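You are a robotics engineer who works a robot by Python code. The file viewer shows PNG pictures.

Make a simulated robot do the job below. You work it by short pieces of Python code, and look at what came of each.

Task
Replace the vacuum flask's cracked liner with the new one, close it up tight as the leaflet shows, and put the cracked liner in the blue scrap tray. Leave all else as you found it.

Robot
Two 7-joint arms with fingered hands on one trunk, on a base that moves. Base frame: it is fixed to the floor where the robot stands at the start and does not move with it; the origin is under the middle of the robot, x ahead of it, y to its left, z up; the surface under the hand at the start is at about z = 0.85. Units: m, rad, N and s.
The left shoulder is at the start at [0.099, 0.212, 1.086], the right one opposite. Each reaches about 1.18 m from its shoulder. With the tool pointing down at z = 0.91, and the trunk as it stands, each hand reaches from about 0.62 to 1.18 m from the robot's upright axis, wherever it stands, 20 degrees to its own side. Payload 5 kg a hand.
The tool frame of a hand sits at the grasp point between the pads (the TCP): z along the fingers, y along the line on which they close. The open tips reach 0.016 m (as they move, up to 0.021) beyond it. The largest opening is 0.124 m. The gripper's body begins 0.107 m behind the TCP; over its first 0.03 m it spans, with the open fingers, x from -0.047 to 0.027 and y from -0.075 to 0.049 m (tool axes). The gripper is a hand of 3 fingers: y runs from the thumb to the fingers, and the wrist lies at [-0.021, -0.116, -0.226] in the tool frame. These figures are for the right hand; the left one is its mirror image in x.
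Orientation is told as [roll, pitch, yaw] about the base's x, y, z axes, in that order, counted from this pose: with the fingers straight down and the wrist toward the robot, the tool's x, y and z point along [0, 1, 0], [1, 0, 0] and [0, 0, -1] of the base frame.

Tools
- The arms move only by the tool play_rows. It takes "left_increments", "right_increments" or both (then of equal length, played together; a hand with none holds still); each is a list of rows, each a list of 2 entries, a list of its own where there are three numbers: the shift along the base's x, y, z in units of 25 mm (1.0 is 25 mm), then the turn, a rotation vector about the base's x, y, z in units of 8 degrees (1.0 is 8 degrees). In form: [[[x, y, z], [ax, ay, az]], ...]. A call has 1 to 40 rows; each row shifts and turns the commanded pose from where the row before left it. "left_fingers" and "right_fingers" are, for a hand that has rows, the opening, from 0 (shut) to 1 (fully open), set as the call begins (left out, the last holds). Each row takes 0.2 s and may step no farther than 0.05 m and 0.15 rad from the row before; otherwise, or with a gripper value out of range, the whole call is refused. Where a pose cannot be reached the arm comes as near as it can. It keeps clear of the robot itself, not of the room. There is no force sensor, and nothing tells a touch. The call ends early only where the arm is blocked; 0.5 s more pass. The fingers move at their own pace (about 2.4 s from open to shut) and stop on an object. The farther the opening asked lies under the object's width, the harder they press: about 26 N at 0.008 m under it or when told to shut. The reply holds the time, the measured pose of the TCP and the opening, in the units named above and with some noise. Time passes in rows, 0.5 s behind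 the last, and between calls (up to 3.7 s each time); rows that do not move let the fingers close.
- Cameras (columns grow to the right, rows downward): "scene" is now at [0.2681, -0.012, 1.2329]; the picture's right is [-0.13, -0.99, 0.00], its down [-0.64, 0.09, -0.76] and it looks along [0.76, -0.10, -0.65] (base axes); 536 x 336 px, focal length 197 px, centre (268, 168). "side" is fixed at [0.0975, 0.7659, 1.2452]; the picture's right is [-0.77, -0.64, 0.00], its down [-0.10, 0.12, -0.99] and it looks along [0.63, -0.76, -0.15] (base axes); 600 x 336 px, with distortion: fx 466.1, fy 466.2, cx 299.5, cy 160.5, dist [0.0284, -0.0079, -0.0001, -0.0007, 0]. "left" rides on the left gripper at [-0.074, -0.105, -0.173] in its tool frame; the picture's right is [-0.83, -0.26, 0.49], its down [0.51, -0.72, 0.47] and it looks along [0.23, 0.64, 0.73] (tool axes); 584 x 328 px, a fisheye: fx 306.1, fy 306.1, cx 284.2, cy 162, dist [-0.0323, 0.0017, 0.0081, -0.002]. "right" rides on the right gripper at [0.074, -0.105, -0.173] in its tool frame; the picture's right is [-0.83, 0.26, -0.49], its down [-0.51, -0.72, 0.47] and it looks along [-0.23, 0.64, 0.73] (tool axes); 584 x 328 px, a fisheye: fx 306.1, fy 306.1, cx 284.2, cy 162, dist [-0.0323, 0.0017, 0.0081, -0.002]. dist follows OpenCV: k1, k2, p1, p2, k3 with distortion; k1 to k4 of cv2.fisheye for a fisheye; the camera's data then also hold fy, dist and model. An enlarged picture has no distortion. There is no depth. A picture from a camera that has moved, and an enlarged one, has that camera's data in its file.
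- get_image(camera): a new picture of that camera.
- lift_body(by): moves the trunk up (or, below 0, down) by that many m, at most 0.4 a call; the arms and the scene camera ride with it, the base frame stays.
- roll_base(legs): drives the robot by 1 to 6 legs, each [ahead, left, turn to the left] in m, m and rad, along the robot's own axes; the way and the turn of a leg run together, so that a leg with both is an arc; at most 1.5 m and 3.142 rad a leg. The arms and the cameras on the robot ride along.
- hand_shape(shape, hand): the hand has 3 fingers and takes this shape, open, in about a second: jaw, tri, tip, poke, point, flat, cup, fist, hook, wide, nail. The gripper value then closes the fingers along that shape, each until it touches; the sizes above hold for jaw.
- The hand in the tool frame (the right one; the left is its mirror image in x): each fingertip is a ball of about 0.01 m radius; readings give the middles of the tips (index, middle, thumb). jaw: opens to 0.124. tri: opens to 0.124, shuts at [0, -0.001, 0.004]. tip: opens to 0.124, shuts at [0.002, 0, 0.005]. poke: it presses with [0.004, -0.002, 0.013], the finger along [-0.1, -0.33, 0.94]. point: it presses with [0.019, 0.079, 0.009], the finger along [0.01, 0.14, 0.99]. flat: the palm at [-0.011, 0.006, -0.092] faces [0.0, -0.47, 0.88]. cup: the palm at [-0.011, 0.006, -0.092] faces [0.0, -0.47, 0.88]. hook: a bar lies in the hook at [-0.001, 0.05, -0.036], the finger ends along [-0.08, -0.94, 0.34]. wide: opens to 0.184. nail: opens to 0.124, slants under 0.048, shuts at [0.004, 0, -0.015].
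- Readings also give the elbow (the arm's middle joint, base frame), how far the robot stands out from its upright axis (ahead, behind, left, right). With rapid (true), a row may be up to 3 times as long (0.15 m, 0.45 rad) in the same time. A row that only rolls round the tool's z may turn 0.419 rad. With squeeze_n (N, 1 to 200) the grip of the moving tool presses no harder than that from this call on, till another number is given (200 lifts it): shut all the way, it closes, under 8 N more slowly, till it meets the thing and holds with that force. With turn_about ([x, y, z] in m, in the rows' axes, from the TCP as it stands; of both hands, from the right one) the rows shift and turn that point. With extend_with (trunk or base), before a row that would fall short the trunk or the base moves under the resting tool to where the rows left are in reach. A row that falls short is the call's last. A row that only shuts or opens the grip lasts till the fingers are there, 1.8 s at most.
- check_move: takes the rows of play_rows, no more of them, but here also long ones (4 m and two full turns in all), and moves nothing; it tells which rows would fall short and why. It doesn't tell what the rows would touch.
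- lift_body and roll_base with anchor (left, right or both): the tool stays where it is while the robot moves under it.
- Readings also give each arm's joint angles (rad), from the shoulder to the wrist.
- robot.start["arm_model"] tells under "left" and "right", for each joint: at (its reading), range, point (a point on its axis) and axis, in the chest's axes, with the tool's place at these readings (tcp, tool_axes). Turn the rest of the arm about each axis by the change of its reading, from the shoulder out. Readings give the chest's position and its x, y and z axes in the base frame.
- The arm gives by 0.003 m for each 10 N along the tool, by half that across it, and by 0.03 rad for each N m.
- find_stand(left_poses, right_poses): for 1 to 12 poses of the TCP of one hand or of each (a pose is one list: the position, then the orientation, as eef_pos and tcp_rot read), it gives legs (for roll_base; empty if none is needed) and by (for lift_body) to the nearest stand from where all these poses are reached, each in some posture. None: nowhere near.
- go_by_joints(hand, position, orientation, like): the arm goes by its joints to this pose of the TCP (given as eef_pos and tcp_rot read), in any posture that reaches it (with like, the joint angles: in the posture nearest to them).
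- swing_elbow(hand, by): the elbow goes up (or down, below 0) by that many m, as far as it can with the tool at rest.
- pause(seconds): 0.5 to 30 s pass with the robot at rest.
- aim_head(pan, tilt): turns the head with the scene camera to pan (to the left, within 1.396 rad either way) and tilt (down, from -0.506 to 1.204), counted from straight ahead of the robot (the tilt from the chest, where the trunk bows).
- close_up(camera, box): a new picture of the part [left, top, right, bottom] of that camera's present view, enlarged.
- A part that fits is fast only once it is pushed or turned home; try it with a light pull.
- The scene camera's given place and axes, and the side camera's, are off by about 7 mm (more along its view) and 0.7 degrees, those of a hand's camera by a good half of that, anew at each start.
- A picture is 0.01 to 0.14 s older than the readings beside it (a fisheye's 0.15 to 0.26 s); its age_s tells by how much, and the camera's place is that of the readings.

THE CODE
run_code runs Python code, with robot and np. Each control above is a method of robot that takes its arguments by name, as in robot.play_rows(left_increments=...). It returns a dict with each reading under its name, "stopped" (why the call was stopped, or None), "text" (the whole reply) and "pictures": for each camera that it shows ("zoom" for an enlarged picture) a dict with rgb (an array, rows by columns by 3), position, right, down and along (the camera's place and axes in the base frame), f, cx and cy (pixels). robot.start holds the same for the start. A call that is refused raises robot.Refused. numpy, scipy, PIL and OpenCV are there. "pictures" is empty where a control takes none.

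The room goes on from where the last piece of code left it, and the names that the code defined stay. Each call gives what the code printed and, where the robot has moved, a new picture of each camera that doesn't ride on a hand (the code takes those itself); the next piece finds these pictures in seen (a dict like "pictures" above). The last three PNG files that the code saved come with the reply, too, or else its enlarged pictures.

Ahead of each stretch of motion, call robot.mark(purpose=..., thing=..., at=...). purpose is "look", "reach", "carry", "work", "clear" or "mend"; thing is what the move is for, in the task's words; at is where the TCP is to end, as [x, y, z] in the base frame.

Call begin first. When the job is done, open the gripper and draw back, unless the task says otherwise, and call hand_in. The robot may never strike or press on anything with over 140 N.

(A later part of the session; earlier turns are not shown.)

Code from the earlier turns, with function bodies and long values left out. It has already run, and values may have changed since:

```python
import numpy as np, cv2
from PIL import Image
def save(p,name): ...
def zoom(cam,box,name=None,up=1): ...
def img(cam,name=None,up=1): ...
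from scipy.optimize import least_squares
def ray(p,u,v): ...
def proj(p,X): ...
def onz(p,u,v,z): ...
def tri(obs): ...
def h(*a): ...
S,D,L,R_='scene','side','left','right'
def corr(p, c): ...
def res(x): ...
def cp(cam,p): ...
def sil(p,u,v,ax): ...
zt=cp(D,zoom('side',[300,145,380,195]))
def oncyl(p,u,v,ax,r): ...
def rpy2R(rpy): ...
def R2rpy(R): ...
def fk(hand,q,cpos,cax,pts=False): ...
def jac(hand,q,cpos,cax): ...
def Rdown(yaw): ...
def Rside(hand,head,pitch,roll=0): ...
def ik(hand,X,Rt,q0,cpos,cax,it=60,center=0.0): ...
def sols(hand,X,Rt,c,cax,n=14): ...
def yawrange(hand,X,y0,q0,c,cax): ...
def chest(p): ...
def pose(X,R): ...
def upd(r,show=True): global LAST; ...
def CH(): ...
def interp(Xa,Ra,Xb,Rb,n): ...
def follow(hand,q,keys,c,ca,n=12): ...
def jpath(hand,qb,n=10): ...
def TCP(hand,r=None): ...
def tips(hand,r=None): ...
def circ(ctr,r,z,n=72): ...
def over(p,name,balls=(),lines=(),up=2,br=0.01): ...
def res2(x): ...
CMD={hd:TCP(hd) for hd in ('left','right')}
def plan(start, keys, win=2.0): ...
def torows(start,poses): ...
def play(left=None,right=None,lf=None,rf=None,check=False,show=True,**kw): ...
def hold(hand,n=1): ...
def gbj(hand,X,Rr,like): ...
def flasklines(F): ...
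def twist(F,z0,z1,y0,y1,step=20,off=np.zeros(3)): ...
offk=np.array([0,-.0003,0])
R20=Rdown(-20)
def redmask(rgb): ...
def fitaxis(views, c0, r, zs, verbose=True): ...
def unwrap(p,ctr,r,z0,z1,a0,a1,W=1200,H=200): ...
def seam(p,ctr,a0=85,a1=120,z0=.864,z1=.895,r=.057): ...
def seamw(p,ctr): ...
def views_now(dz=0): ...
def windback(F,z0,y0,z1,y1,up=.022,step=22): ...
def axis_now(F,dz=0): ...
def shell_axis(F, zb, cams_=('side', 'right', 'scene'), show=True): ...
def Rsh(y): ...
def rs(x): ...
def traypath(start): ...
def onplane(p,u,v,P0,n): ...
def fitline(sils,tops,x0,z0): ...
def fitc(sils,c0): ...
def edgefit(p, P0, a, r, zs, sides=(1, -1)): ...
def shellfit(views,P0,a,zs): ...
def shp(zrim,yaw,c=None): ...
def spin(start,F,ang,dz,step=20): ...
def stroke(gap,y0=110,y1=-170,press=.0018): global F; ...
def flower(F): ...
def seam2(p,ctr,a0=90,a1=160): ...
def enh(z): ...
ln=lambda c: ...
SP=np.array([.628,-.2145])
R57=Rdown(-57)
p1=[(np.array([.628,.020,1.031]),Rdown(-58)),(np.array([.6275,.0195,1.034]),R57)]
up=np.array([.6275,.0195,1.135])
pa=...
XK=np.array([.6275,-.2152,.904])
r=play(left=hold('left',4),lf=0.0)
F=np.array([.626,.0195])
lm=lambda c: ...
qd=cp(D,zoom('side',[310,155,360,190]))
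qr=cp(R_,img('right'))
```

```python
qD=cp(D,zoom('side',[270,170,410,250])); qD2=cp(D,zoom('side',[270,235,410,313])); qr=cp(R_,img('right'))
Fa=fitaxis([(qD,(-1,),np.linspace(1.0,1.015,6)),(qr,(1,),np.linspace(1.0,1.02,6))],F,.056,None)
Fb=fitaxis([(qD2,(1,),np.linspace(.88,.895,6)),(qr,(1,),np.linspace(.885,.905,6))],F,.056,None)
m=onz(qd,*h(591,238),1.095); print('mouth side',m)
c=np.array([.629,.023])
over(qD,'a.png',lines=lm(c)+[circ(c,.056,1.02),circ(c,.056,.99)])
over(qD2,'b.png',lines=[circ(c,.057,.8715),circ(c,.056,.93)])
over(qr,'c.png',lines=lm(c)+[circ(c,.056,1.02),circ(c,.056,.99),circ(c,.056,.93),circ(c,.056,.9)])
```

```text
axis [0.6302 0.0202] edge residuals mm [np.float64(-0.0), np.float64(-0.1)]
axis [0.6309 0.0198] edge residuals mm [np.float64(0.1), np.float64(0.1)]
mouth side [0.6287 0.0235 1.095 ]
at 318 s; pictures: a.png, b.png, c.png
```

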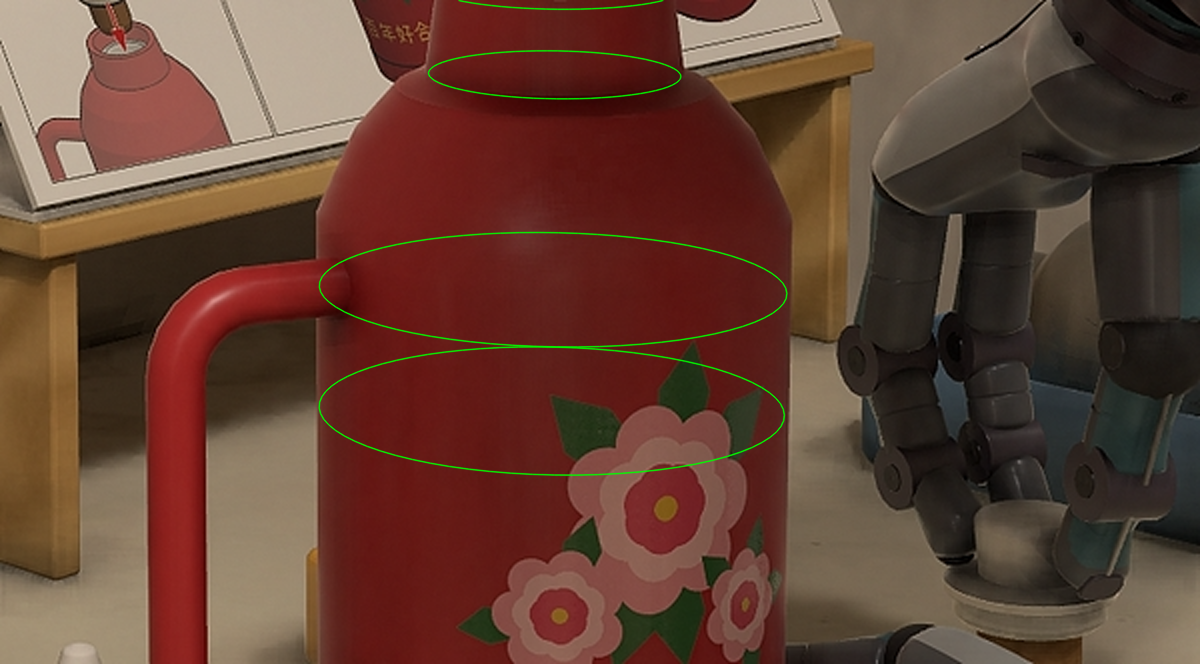

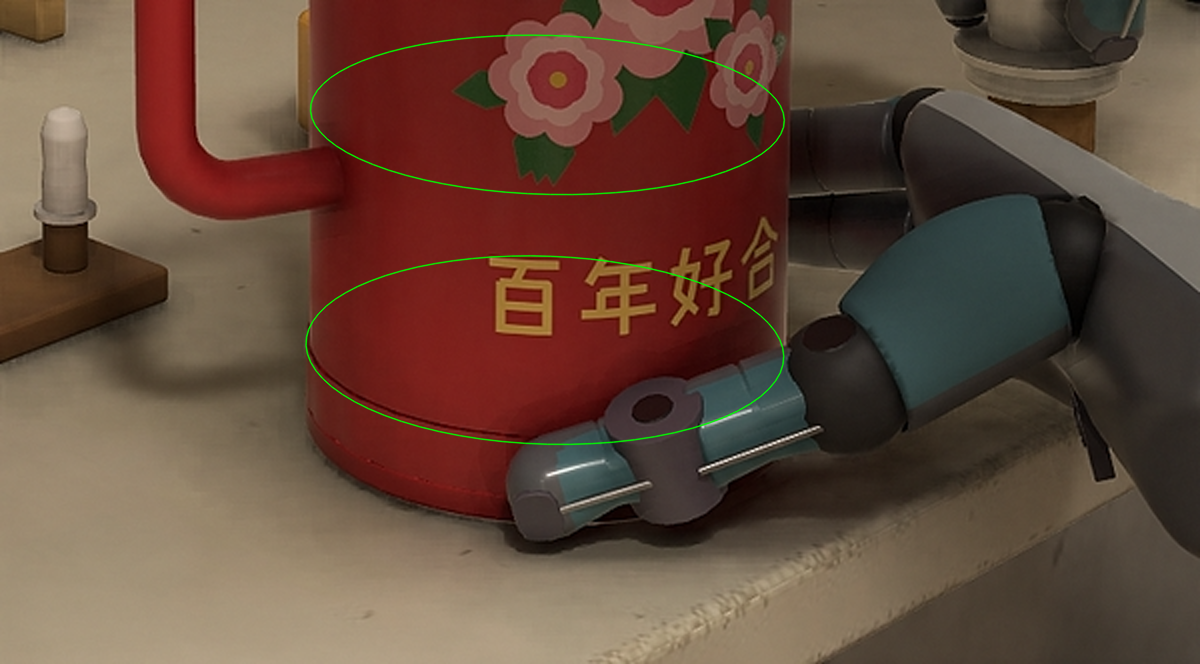

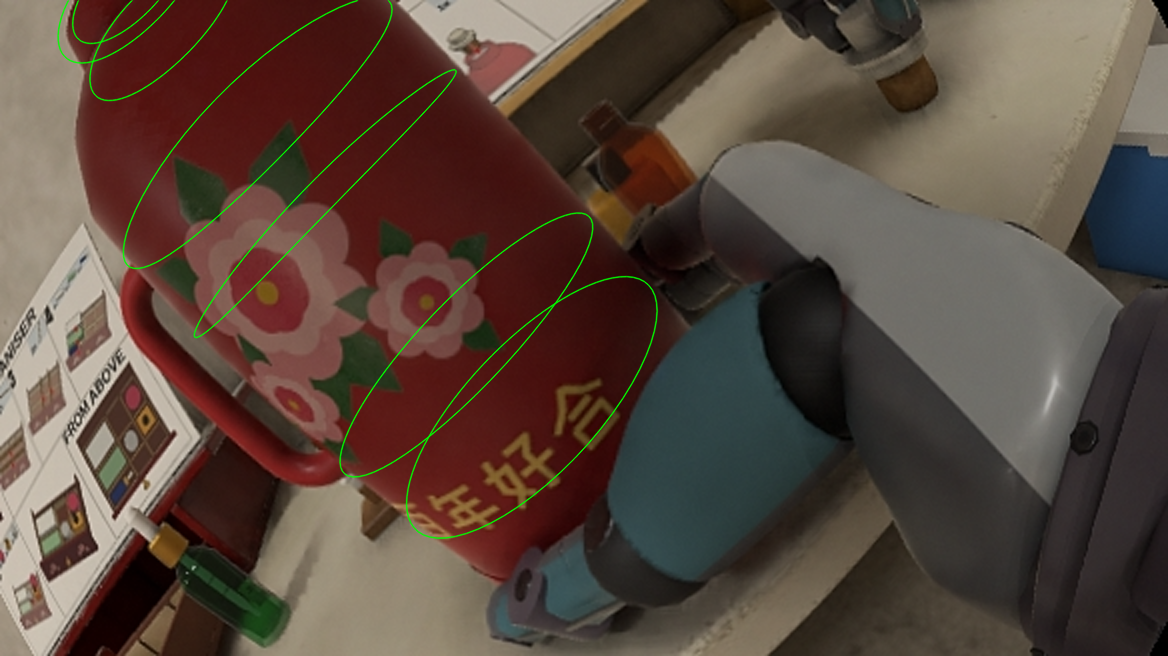

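```python
F=np.array([.6315,.020]); R60=Rdown(60); offk=np.array([0,-.0003,0])
XM=np.r_[F,1.159]
pa=plan(CMD['left'],[(XK+[0,0,.02],R20,.02),(np.array([.628,-.205,1.05]),Rdown(5),.04),(np.array([.630,-.10,1.175]),Rdown(35),.04),(np.r_[F,1.178],R60,.032),(XM,R60,.014)],win=2)
for X,Rr in pa: print(X.round(3),end=' ')
r=play(left=pa+twist(F,1.159,1.11,60,-90),check=True)
```

```text
[ 0.628 -0.215  0.909] [ 0.628 -0.214  0.928] [ 0.628 -0.212  0.96 ] [ 0.628 -0.209  0.996] [ 0.628 -0.205  1.032] [ 0.628 -0.191  1.065] [ 0.629 -0.167  1.095] [ 0.629 -0.142  1.125] [ 0.63  -0.117  1.154] [ 0.63  -0.09   1.172] [ 0.631 -0.06   1.176] [ 0.631 -0.029  1.177] [0.631 0.    1.177] [0.631 0.017 1.171] [0.632 0.02  1.163] [0.632 0.02  1.159] 25 rows: every row is in reach
left fingertips at the last pose, as now bent (base frame): [[0.62, 0.001, 1.106], [0.644, 0.0, 1.106], [0.631, 0.044, 1.107]]
at 318 s; pictures: scene, side
```

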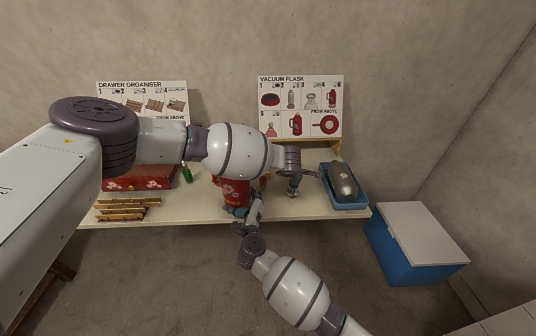

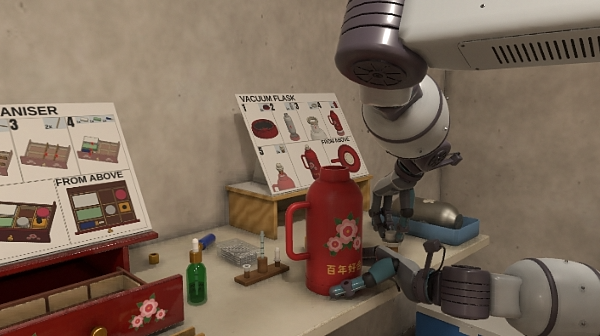

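```python
robot.mark(purpose='carry',thing='stopper',at=np.r_[F,1.114].tolist())
r=play(left=pa)
print(r['left_opening'],r['left_fingertips'])
X,Rr=TCP('left')
def ls(X): return [circ(X[:2],.025,X[2]-.0185),circ(X[:2],.015,X[2]-.0486)]
qd=cp(D,zoom('side',[305,130,365,185])); over(qd,'a.png',lines=[circ(F,.023,1.095)]+ls(X))
qs=cp(S,img('scene')); u,v=proj(qs,np.array([np.r_[F,1.11]]))[0]; print(u,v)
qs=cp(S,zoom('scene',[int(u-28),int(v-22),int(u+28),int(v+22)])); over(qs,'b.png',lines=[circ(F,.023,1.095)]+ls(X))
ql=cp(L,img('left')); u,v=proj(ql,np.array([np.r_[F,1.11]]))[0]; print(u,v)
ql=cp(L,zoom('left',[int(u-60),int(v-60),int(u+60),min(328,int(v+60))])); over(ql,'c.png',lines=[circ(F,.023,1.095)]+ls(X))
```

```text
t 322.1 stopped None
  left [0.6315 0.019  1.1619] [-0.1 -0.1 60.1] open 0.0221 q [ 2.17  0.34 -1.87  1.62  1.36 -1.79  2.25]
  right [0.6261 0.0196 0.87  ] [ 75.2  -5.7 -53.2] open 0.1093 q [ 0.51  0.25 -0.76  1.7  -0.94 -0.84  2.62]
   left off mm [-0.  -1.   2.9] deg [ 0.  -0.1  0.1]
0.0221 [[-0.0125, 0.0184, 0.0056], [0.0124, 0.0202, 0.0048], [-0.001, -0.0239, 0.0041]]
231.8940715088658 151.74366120558787
312.33751677791196 243.015166959593
at 322 s; pictures: scene, side, a.png, b.png, c.png
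```

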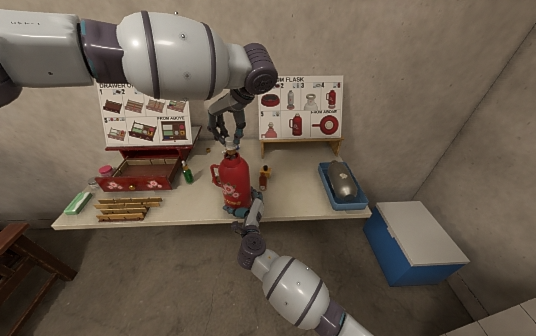

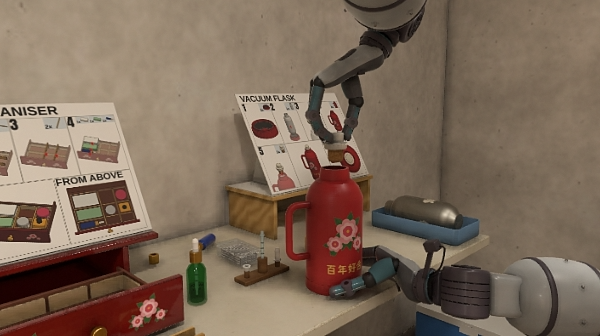

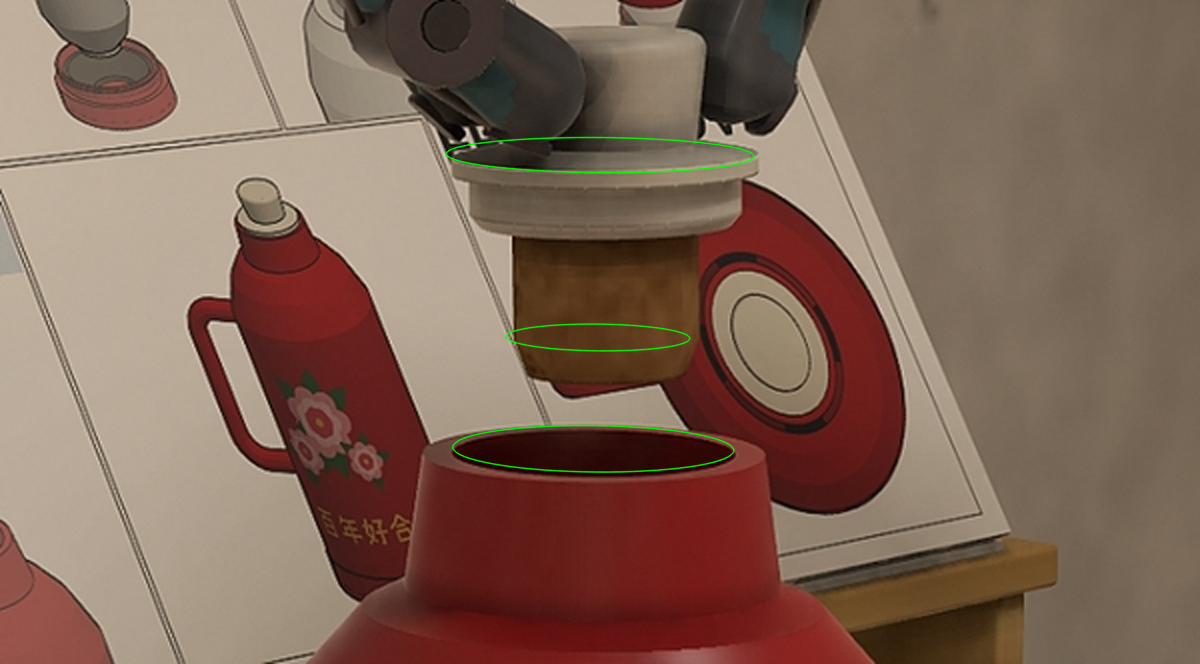

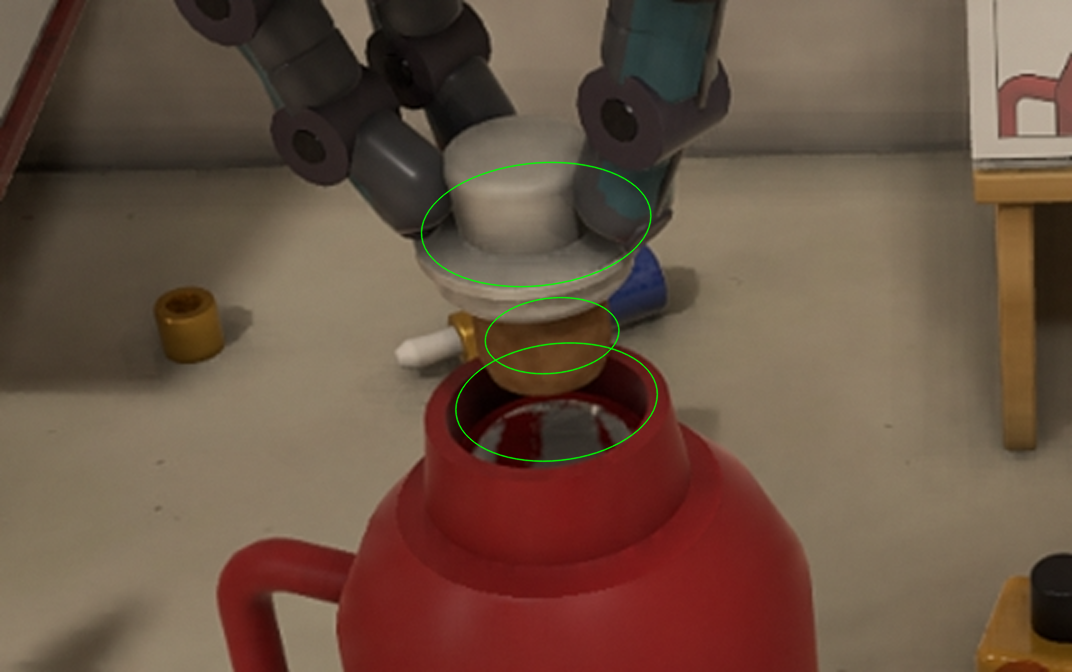

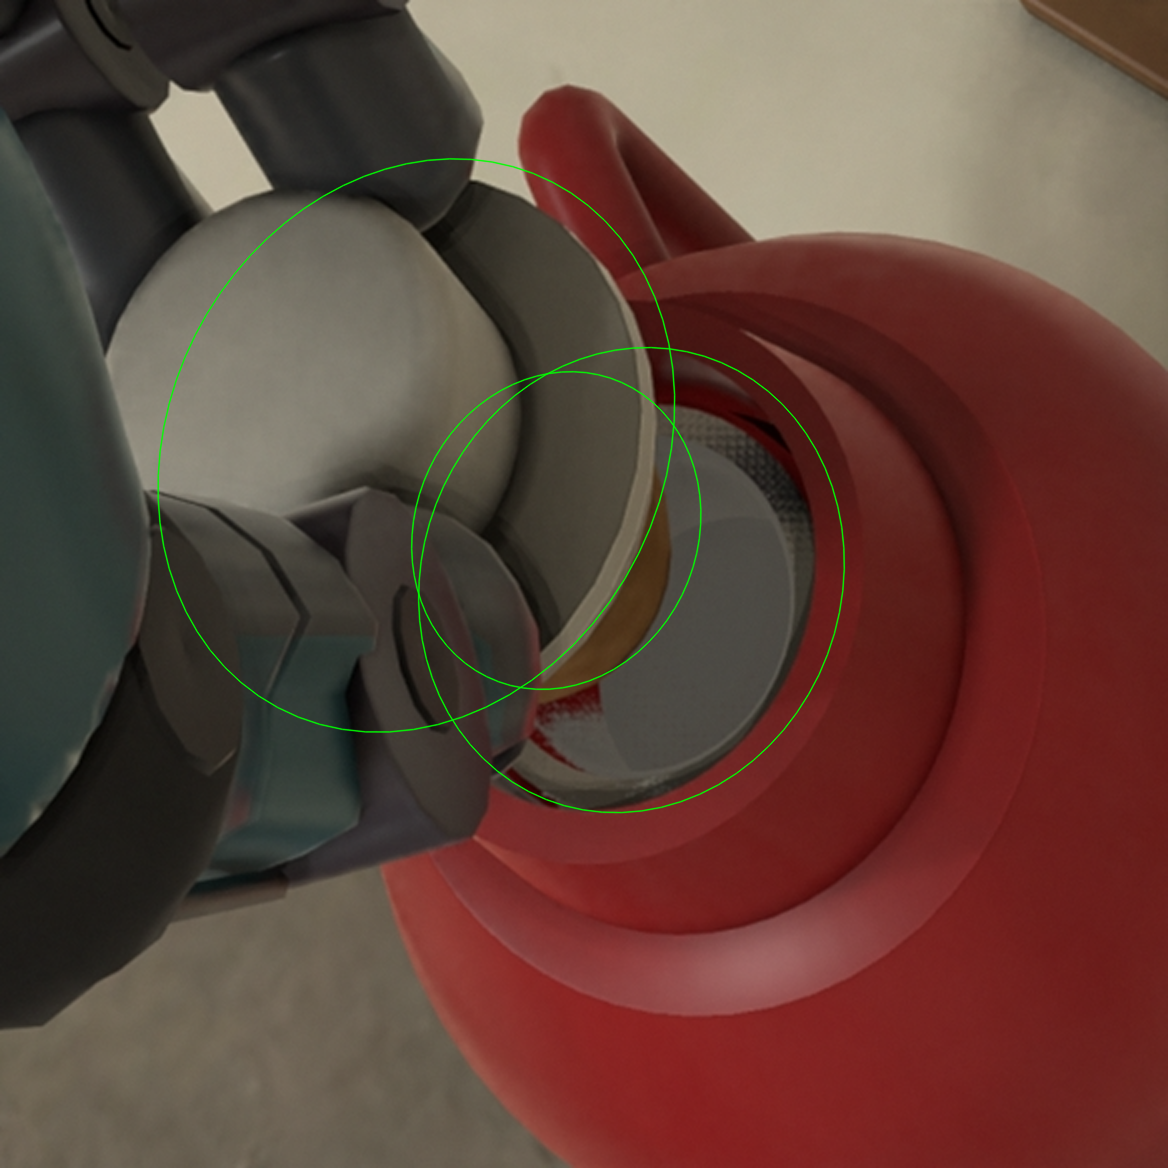

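```python
Fm=np.array([.6322,.0208])
pa=plan(CMD['left'],[(np.r_[Fm,1.150],R60,.010),(np.r_[Fm,1.126],R60,.010)],win=1.0)
r=play(left=pa,show=True)
X,Rr=TCP('left')
if not r['stopped'] and X[2]<1.131:
    robot.mark(purpose='work',thing='stopper',at=np.r_[Fm,1.115].tolist())
    tw=twist(Fm,1.122,1.109,60,-60,step=18)
    r=play(left=tw)
print(r['left_opening'],r['left_fingertips'])
zoom('side',[300,145,380,195],'a.png',2)
zoom('scene',[206,134,262,178],'b.png',2);
ql=cp(L,img('left')); u,v=proj(ql,np.array([np.r_[F,1.10]]))[0]
zoom('left',[int(u-60),int(v-60),int(u+60),min(328,int(v+60))],'c.png',2);
```

```text
t 323.5 stopped None
  left [0.6325 0.0199 1.1279] [-0.1 -0.1 60.1] open 0.0222 q [ 2.13  0.34 -1.88  1.62  1.32 -1.77  2.27]
  right [0.6262 0.0196 0.8701] [ 75.1  -5.8 -53.2] open 0.1094 q [ 0.51  0.25 -0.76  1.7  -0.94 -0.84  2.62]
   left off mm [ 0.3 -0.9  1.9] deg [ 0.  -0.1  0.1]
t 325.6 stopped None
  left [0.6326 0.0216 1.1143] [  0.3  -0.6 -59.8] open 0.0218 q [ 2.06  0.69 -1.82  1.68  1.76 -0.78 -0.11]
  right [0.6259 0.0195 0.8701] [ 75.2  -6.  -53.3] open 0.1094 q [ 0.52  0.25 -0.76  1.7  -0.94 -0.85  2.61]
   left off mm [0.4 0.8 5.3] deg [-0.4 -0.5  0.2]
0.0218 [[-0.0121, 0.0185, 0.0052], [0.0116, 0.0191, 0.0045], [-0.001, -0.0239, 0.0041]]
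at 326 s; pictures: scene, side, a.png, b.png, c.png
```

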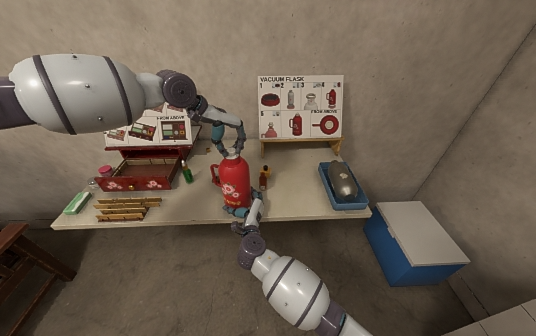

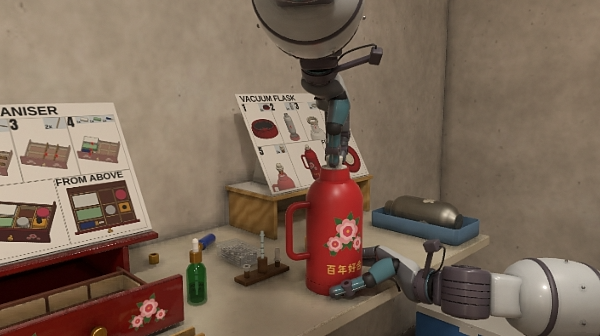

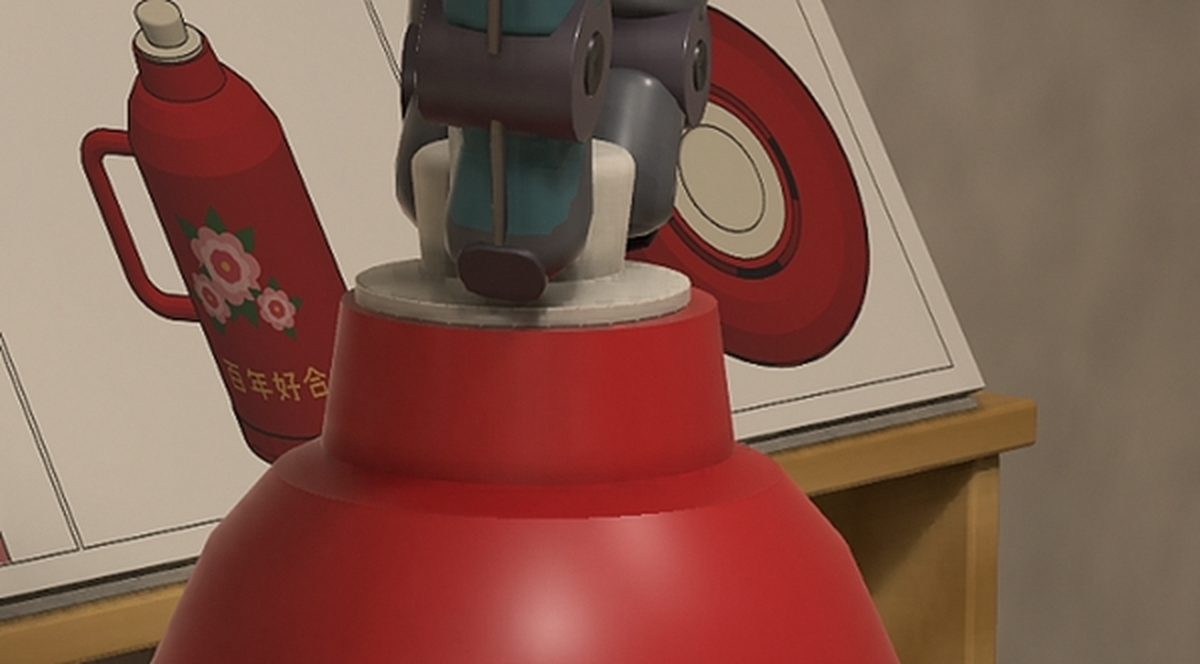

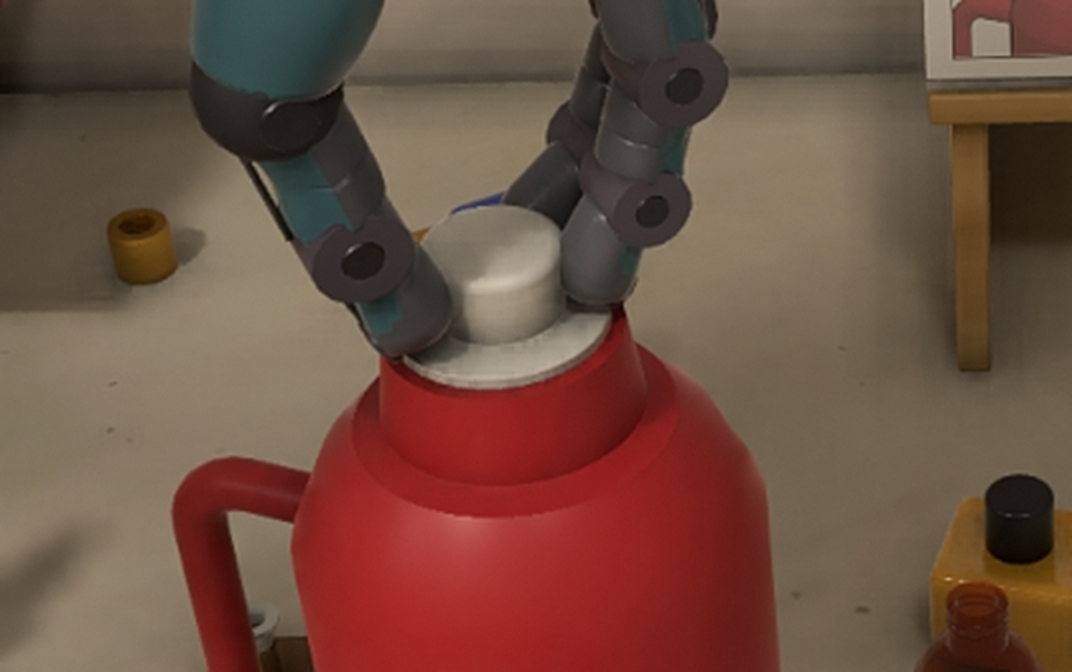

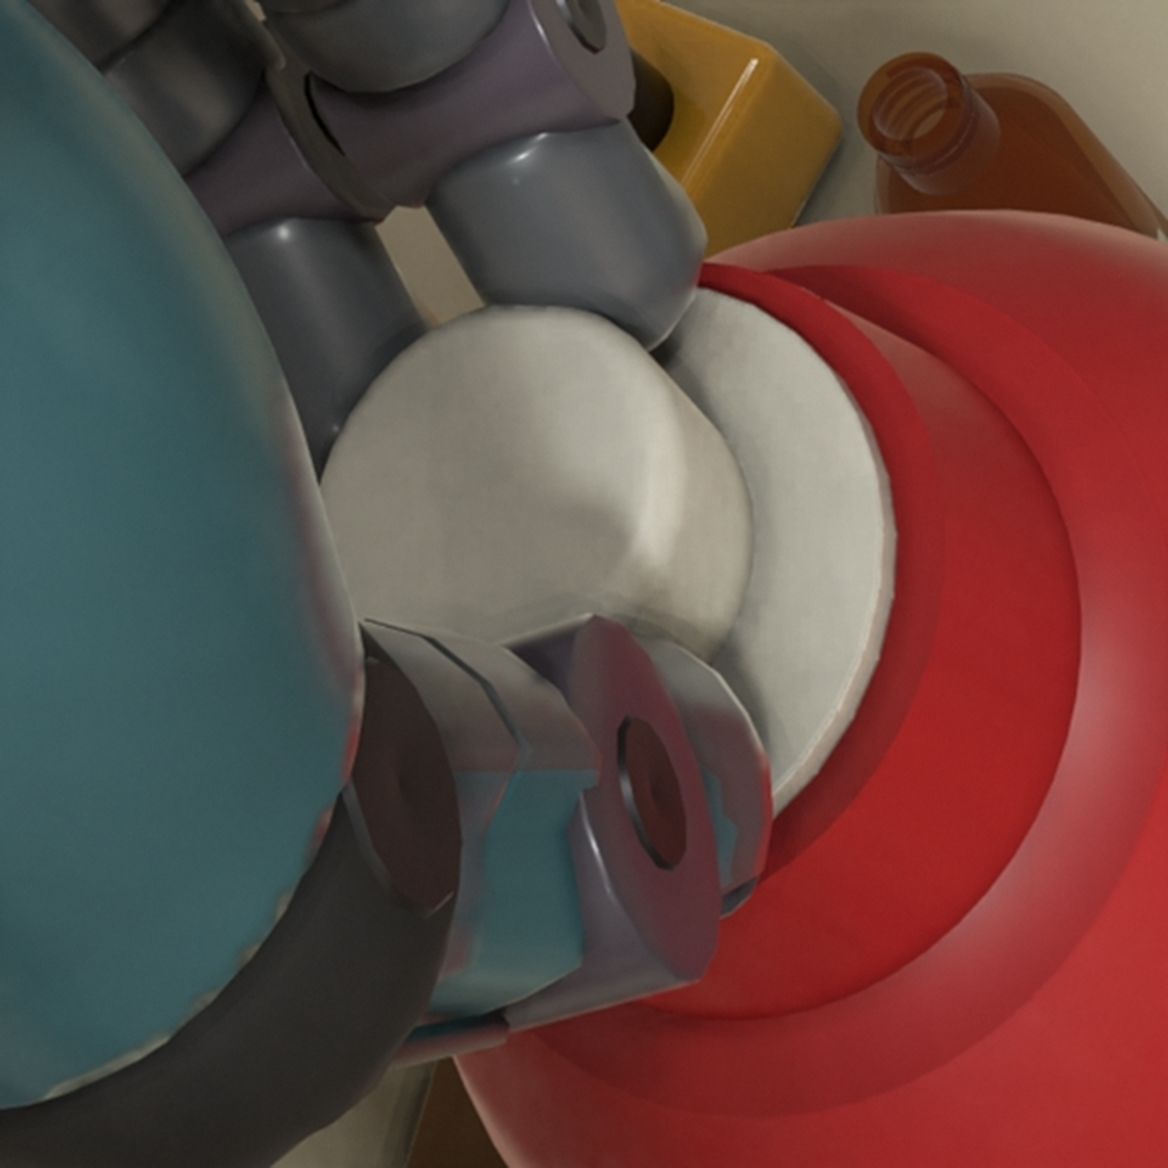

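```python
cands={k:v for k,v in globals().items() if isinstance(v,dict) and 'rgb' in v and np.linalg.norm(np.array(v['position'])-[.0975,.7659,1.2452])<.02}
for k,v in cands.items():
    uv=proj(v,np.array([[.62,0.01,1.1]]))[0]; print(k,v['rgb'].shape,round(v['f']),uv.round())
th=[ (k,v) for k,v in cands.items() if 0<proj(v,np.array([[.62,0.01,1.1]]))[0][1]<336 and 0<proj(v,np.array([[.62,0.01,1.1]]))[0][0]<600][:9]
W=Image.new('RGB',(1800,1008))
for i,(k,v) in enumerate(th): W.paste(Image.fromarray(v['rgb']),(600*(i%3),336*(i//3)))
print([k for k,v in th]); W.save('a.png')
```

```text
pd0 (336, 600, 3) 466 [341. 162.]
z2 (332, 600, 3) 839 [337.  30.]
z6 (332, 600, 3) 2008 [ -83. -106.]
z9 (332, 600, 3) 996 [746. -39.]
z12 (332, 600, 3) 1106 [396. 194.]
zt (332, 600, 3) 3091 [319. 123.]
zb (332, 600, 3) 3107 [ 353. -608.]
ps (336, 600, 3) 466 [341. 162.]
zl (332, 600, 3) 940 [304.  50.]
q2 (332, 600, 3) 1408 [201.  44.]
zA (332, 600, 3) 5196 [  491. -1173.]
zB (332, 600, 3) 5196 [  491. -1173.]
zC (332, 600, 3) 1634 [ 58. 565.]
zD (332, 600, 3) 1822 [906. 397.]
zE (332, 600, 3) 2498 [-310.  704.]
zb2 (332, 600, 3) 3107 [ 348. -601.]
zs (332, 600, 3) 3096 [215. 330.]
ref0 (332, 600, 3) 3454 [ 346. -720.]
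ref1 (332, 600, 3) 3454 [ 346. -720.]
g0 (332, 600, 3) 3454 [ 346. -720.]
g1 (332, 600, 3) 3454 [ 346. -720.]
g2 (332, 600, 3) 3454 [ 346. -720.]
g3 (332, 600, 3) 3454 [ 346. -720.]
g4 (332, 600, 3) 3454 [ 346. -720.]
zr (332, 600, 3) 2763 [343.  87.]
qd (332, 600, 3) 2815 [343. 209.]
qd2 (332, 600, 3) 1107 [317.  47.]
qb (332, 600, 3) 3448 [ 346. -630.]
zs_ (332, 600, 3) 3454 [ 346. -720.]
ref (332, 600, 3) 3454 [ 346. -720.]
qD (332, 600, 3) 1936 [309. -22.]
qD2 (332, 600, 3) 1991 [ 309. -300.]
['pd0', 'z2', 'z12', 'zt', 'ps', 'zl', 'q2', 'zs', 'zr']
at 326 s; pictures: a.png
```

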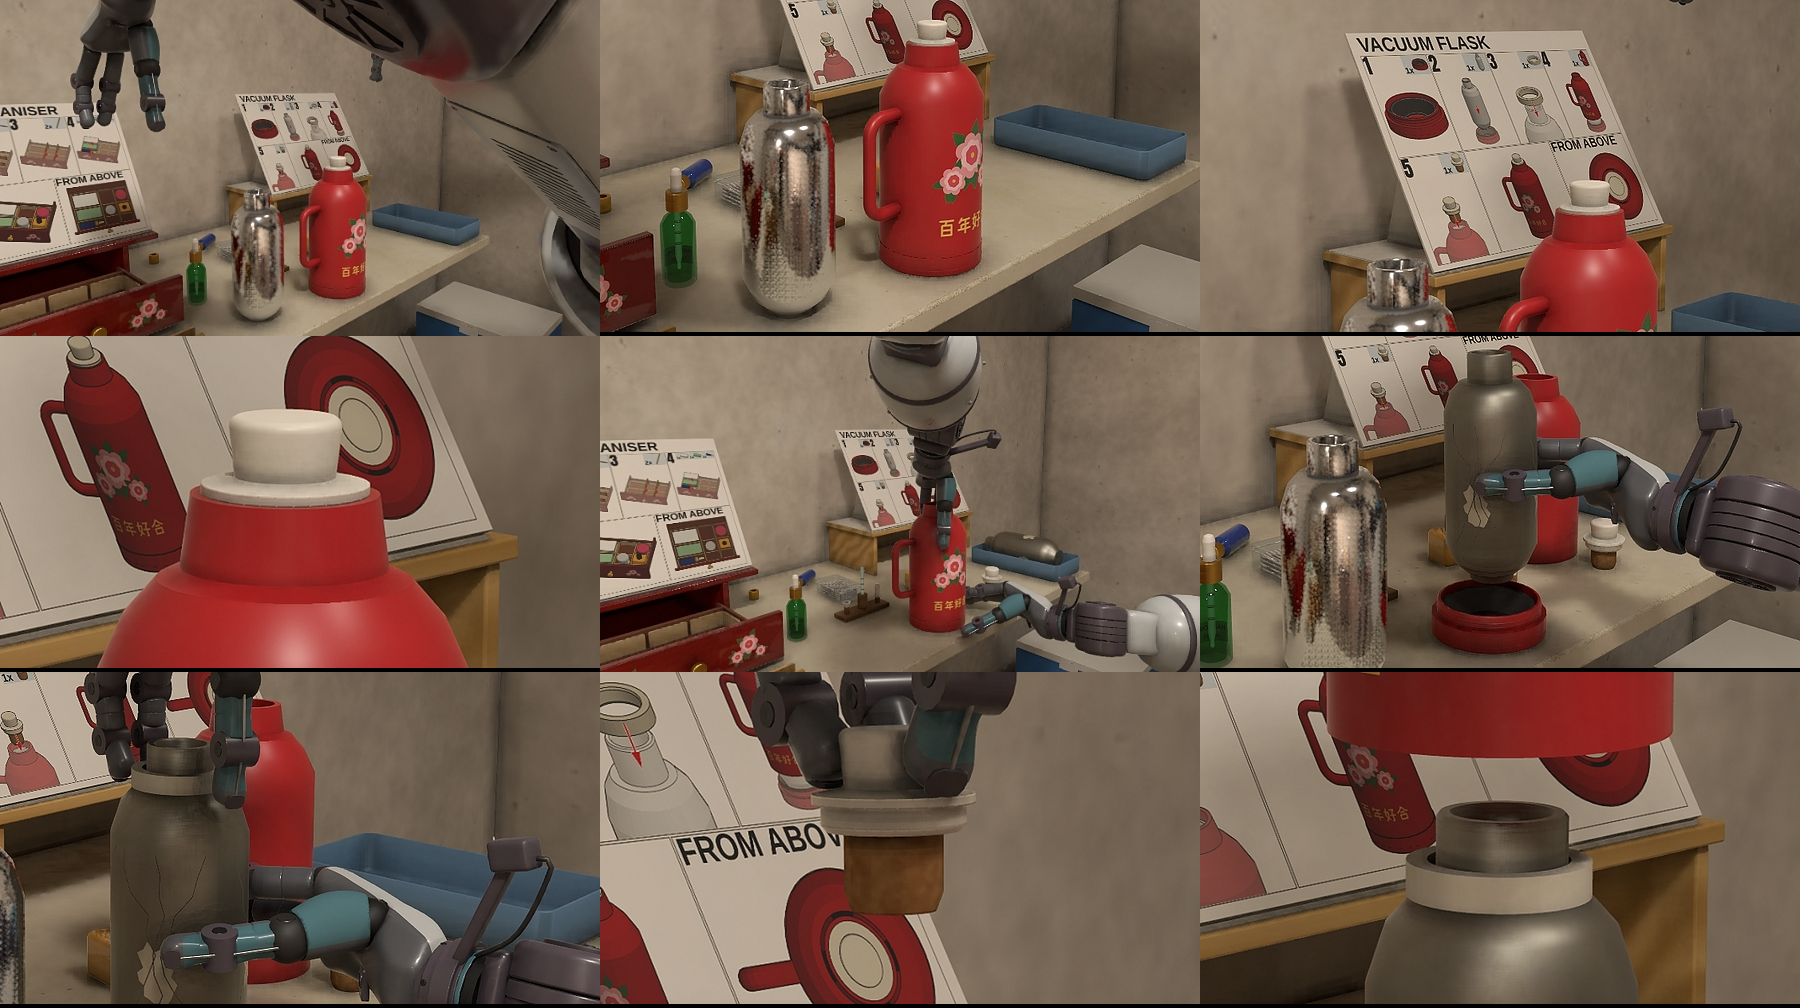

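```python
zn=zoom('side',[300,145,380,195])
def crop(z,x0,y0): return Image.fromarray(z['rgb'][y0:y0+130,x0:x0+240]).resize((1200,650),Image.LANCZOS)
W=Image.new('RGB',(1200,1300)); W.paste(crop(zt,165,60),(0,0)); W.paste(crop(zn,145,56),(0,650)); W.save('a.png'); print(zt['f'],zn['f'])
```

```text
3091.3 3091.3
at 326 s; pictures: a.png
```

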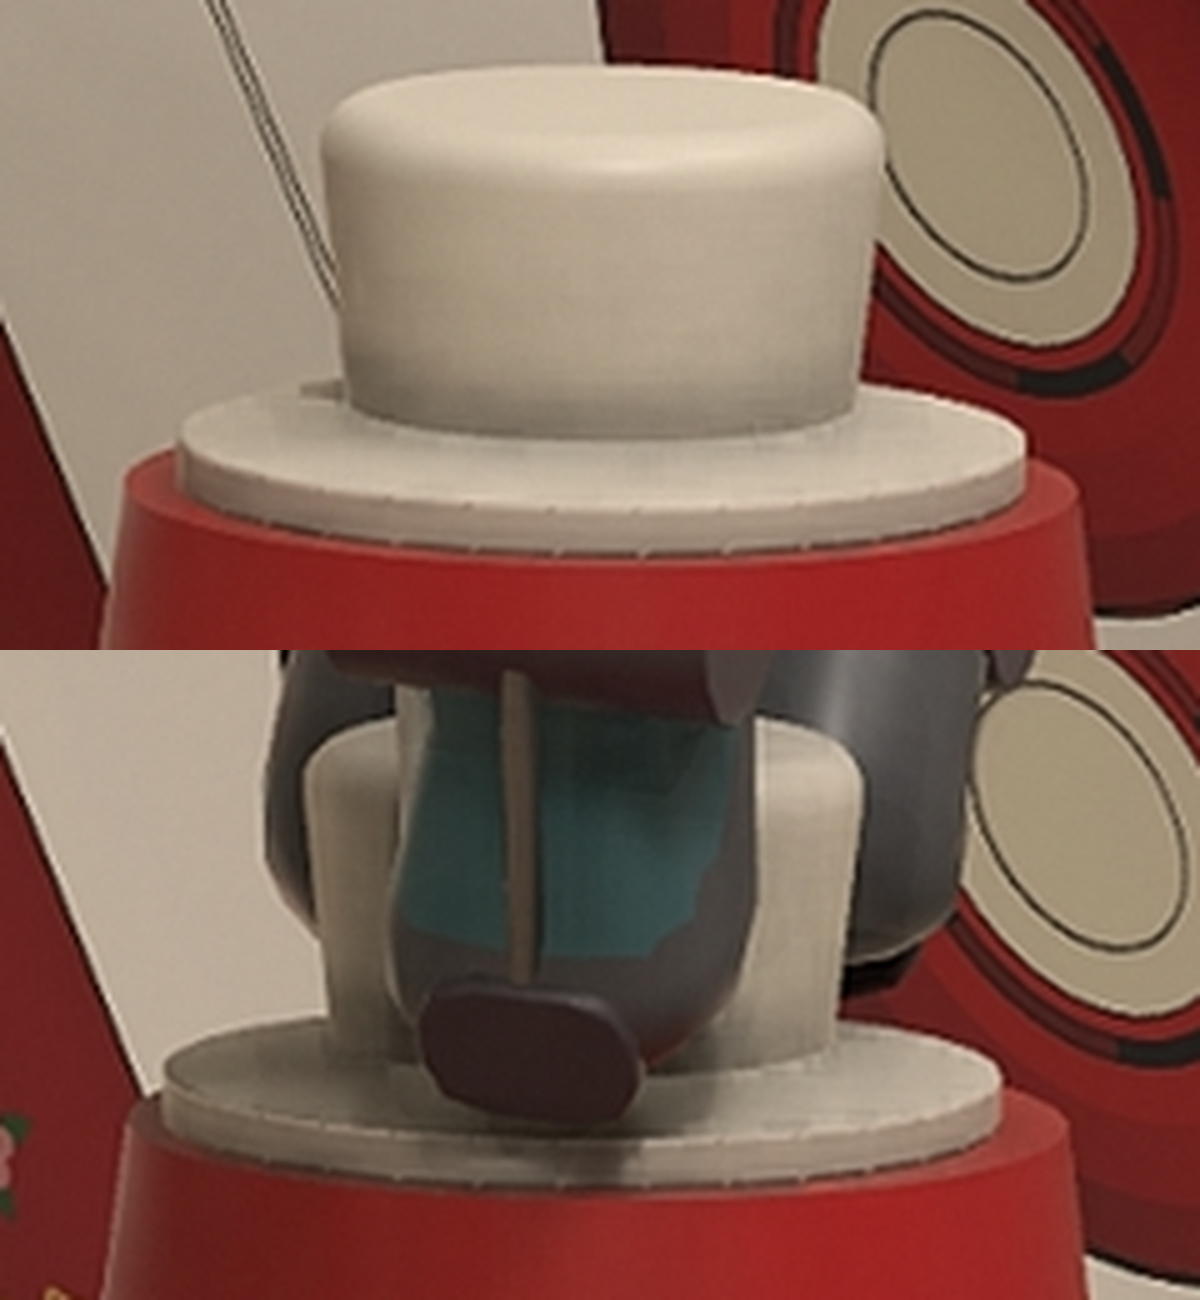

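```python
ql=cp(L,img('left')); u,v=proj(ql,np.array([np.r_[F,1.10]]))[0]
ql=cp(L,zoom('left',[int(u-60),int(v-60),int(u+60),min(328,int(v+60))]))
qs=cp(S,zoom('scene',[216,142,248,166]))
def fitcirc(p,pts,z,r=None):
    Q=np.array([onz(p,*h(a,b),z)[:2] for a,b in pts])
    s=least_squares(lambda c:np.hypot(*(Q-c[:2]).T)-(r or c[2]),[.632,.02,.025]).x
    return s.round(4),((np.hypot(*(Q-s[:2]).T)-(r or s[2]))*1000).round(1)
print('flange',fitcirc(ql,[(705,291),(800,333),(860,415),(886,520),(873,640),(830,745),(780,808)],1.0975,.025))
print('rim',fitcirc(ql,[(712,263),(810,297),(890,370),(932,470),(938,560),(915,680),(860,785),(780,860)],1.095,.028))
Image.fromarray(cv2.resize(ql['rgb'],None,fx=2,fy=2,interpolation=cv2.INTER_CUBIC)).save('a.png')
Image.fromarray(cv2.resize(qs['rgb'],None,fx=2,fy=2,interpolation=cv2.INTER_CUBIC)).save('b.png')
```

```text
flange (array([0.63  , 0.0212, 0.025 ]), array([ 0.1,  0.3, -0.1, -0.2, -0.2,  0.2,  0.3]))
rim (array([0.63  , 0.0206, 0.025 ]), array([-0.1, -0.2,  0.1,  0.1, -0. ,  0. ,  0.1, -0.3]))
at 326 s; pictures: a.png, b.png
```

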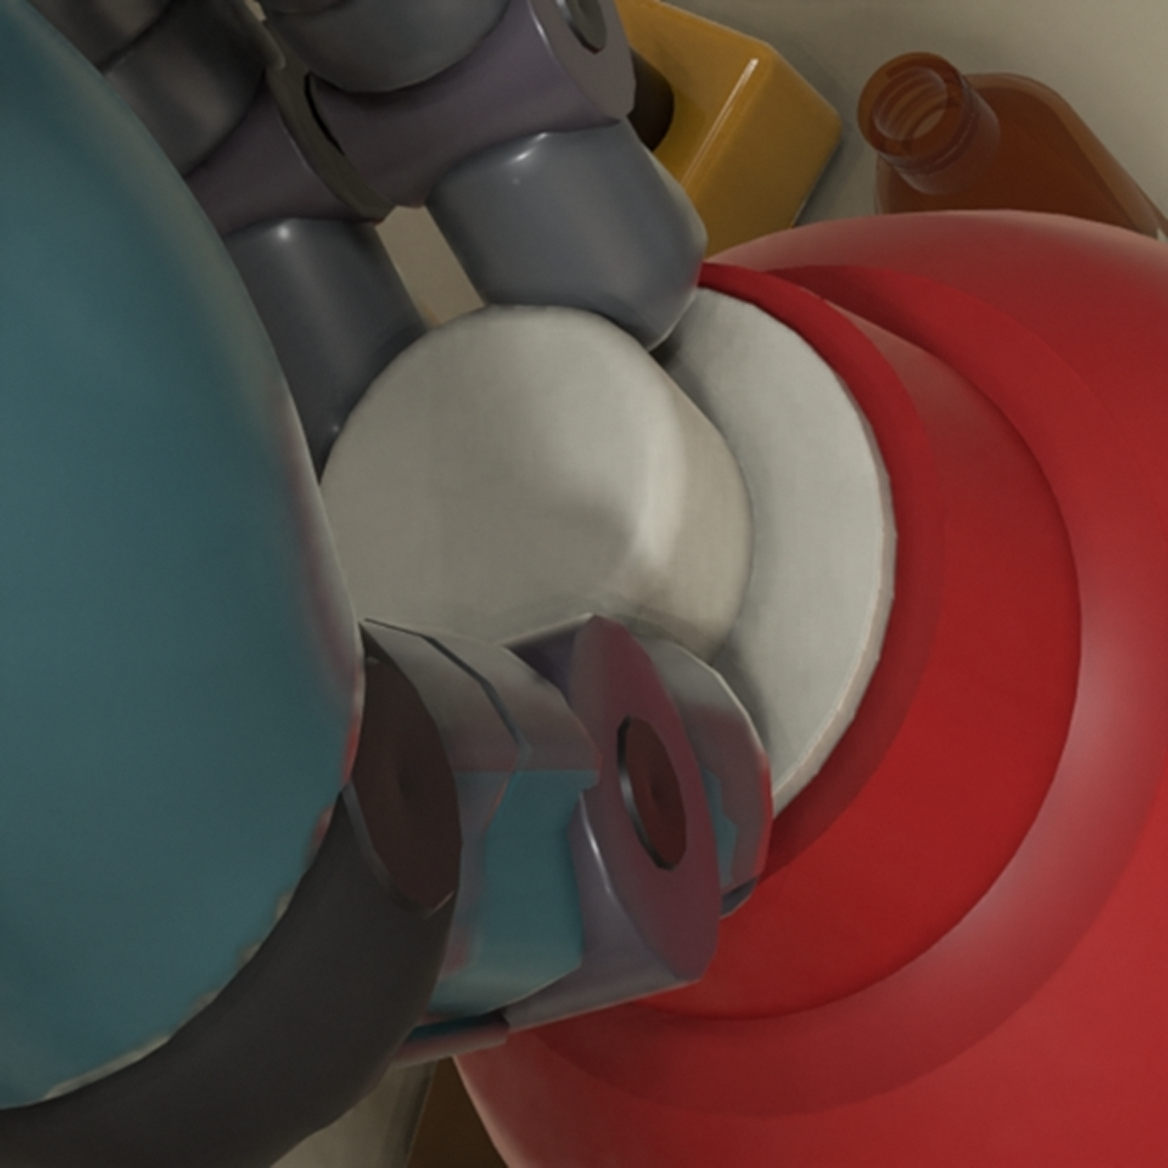

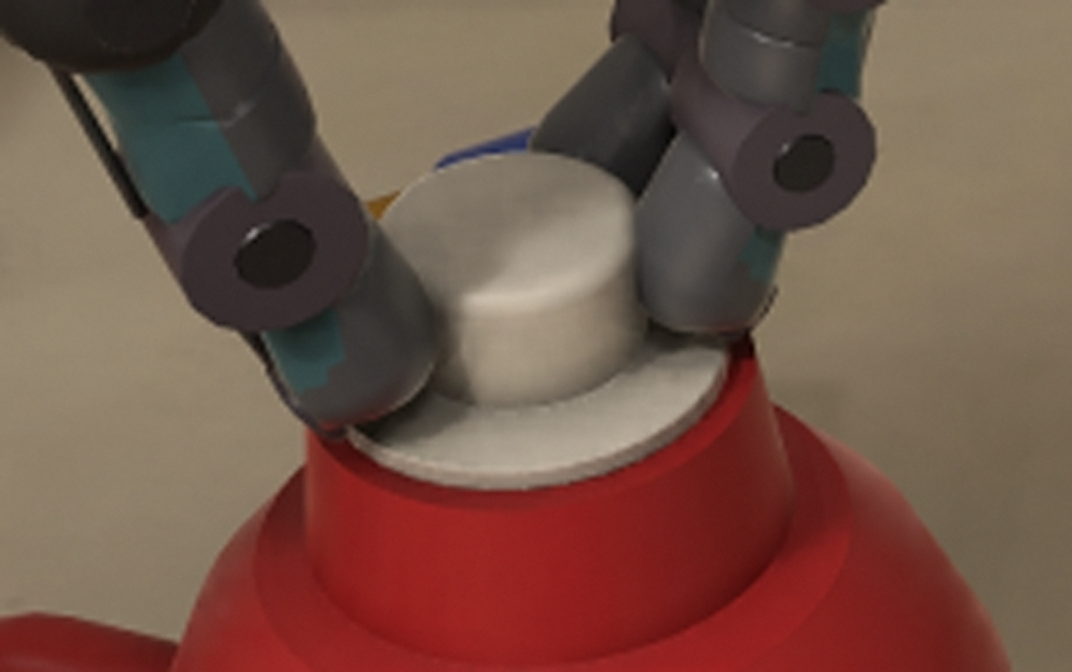

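```python
Fm=np.array([.6314,.0200])
robot.mark(purpose='work',thing='stopper',at=np.r_[Fm,1.113].tolist())
r=play(left=twist(Fm,1.108,1.103,-60,-120,step=18))
print(r['left_opening'],r['left_fingertips'])
zn=zoom('side',[300,145,380,195])
W=Image.new('RGB',(1200,1300)); W.paste(crop(zt,165,60),(0,0)); W.paste(crop(zn,145,56),(0,650)); W.save('a.png')
zoom('scene',[216,142,248,166],'b.png',2);
zoom('left',[int(u-60),int(v-60),int(u+60),min(328,int(v+60))],'c.png',2);
```

```text
t 327.0 stopped None
  left [0.6307 0.0193 1.114 ] [   0.7   -0.5 -119.4] open 0.0223 q [ 1.88  0.5  -1.57  1.26  2.22 -1.41 -1.37]
  right [0.6258 0.0187 0.8708] [ 75.2  -5.9 -53.5] open 0.1094 q [ 0.52  0.24 -0.76  1.7  -0.94 -0.85  2.62]
   left off mm [-0.7 -0.7 11. ] deg [-0.8 -0.3  0.6]
0.0223 [[-0.0121, 0.0185, 0.0052], [0.0119, 0.0188, 0.0041], [-0.0027, -0.0229, 0.0035]]
at 327 s; pictures: scene, side, a.png, b.png, c.png
```

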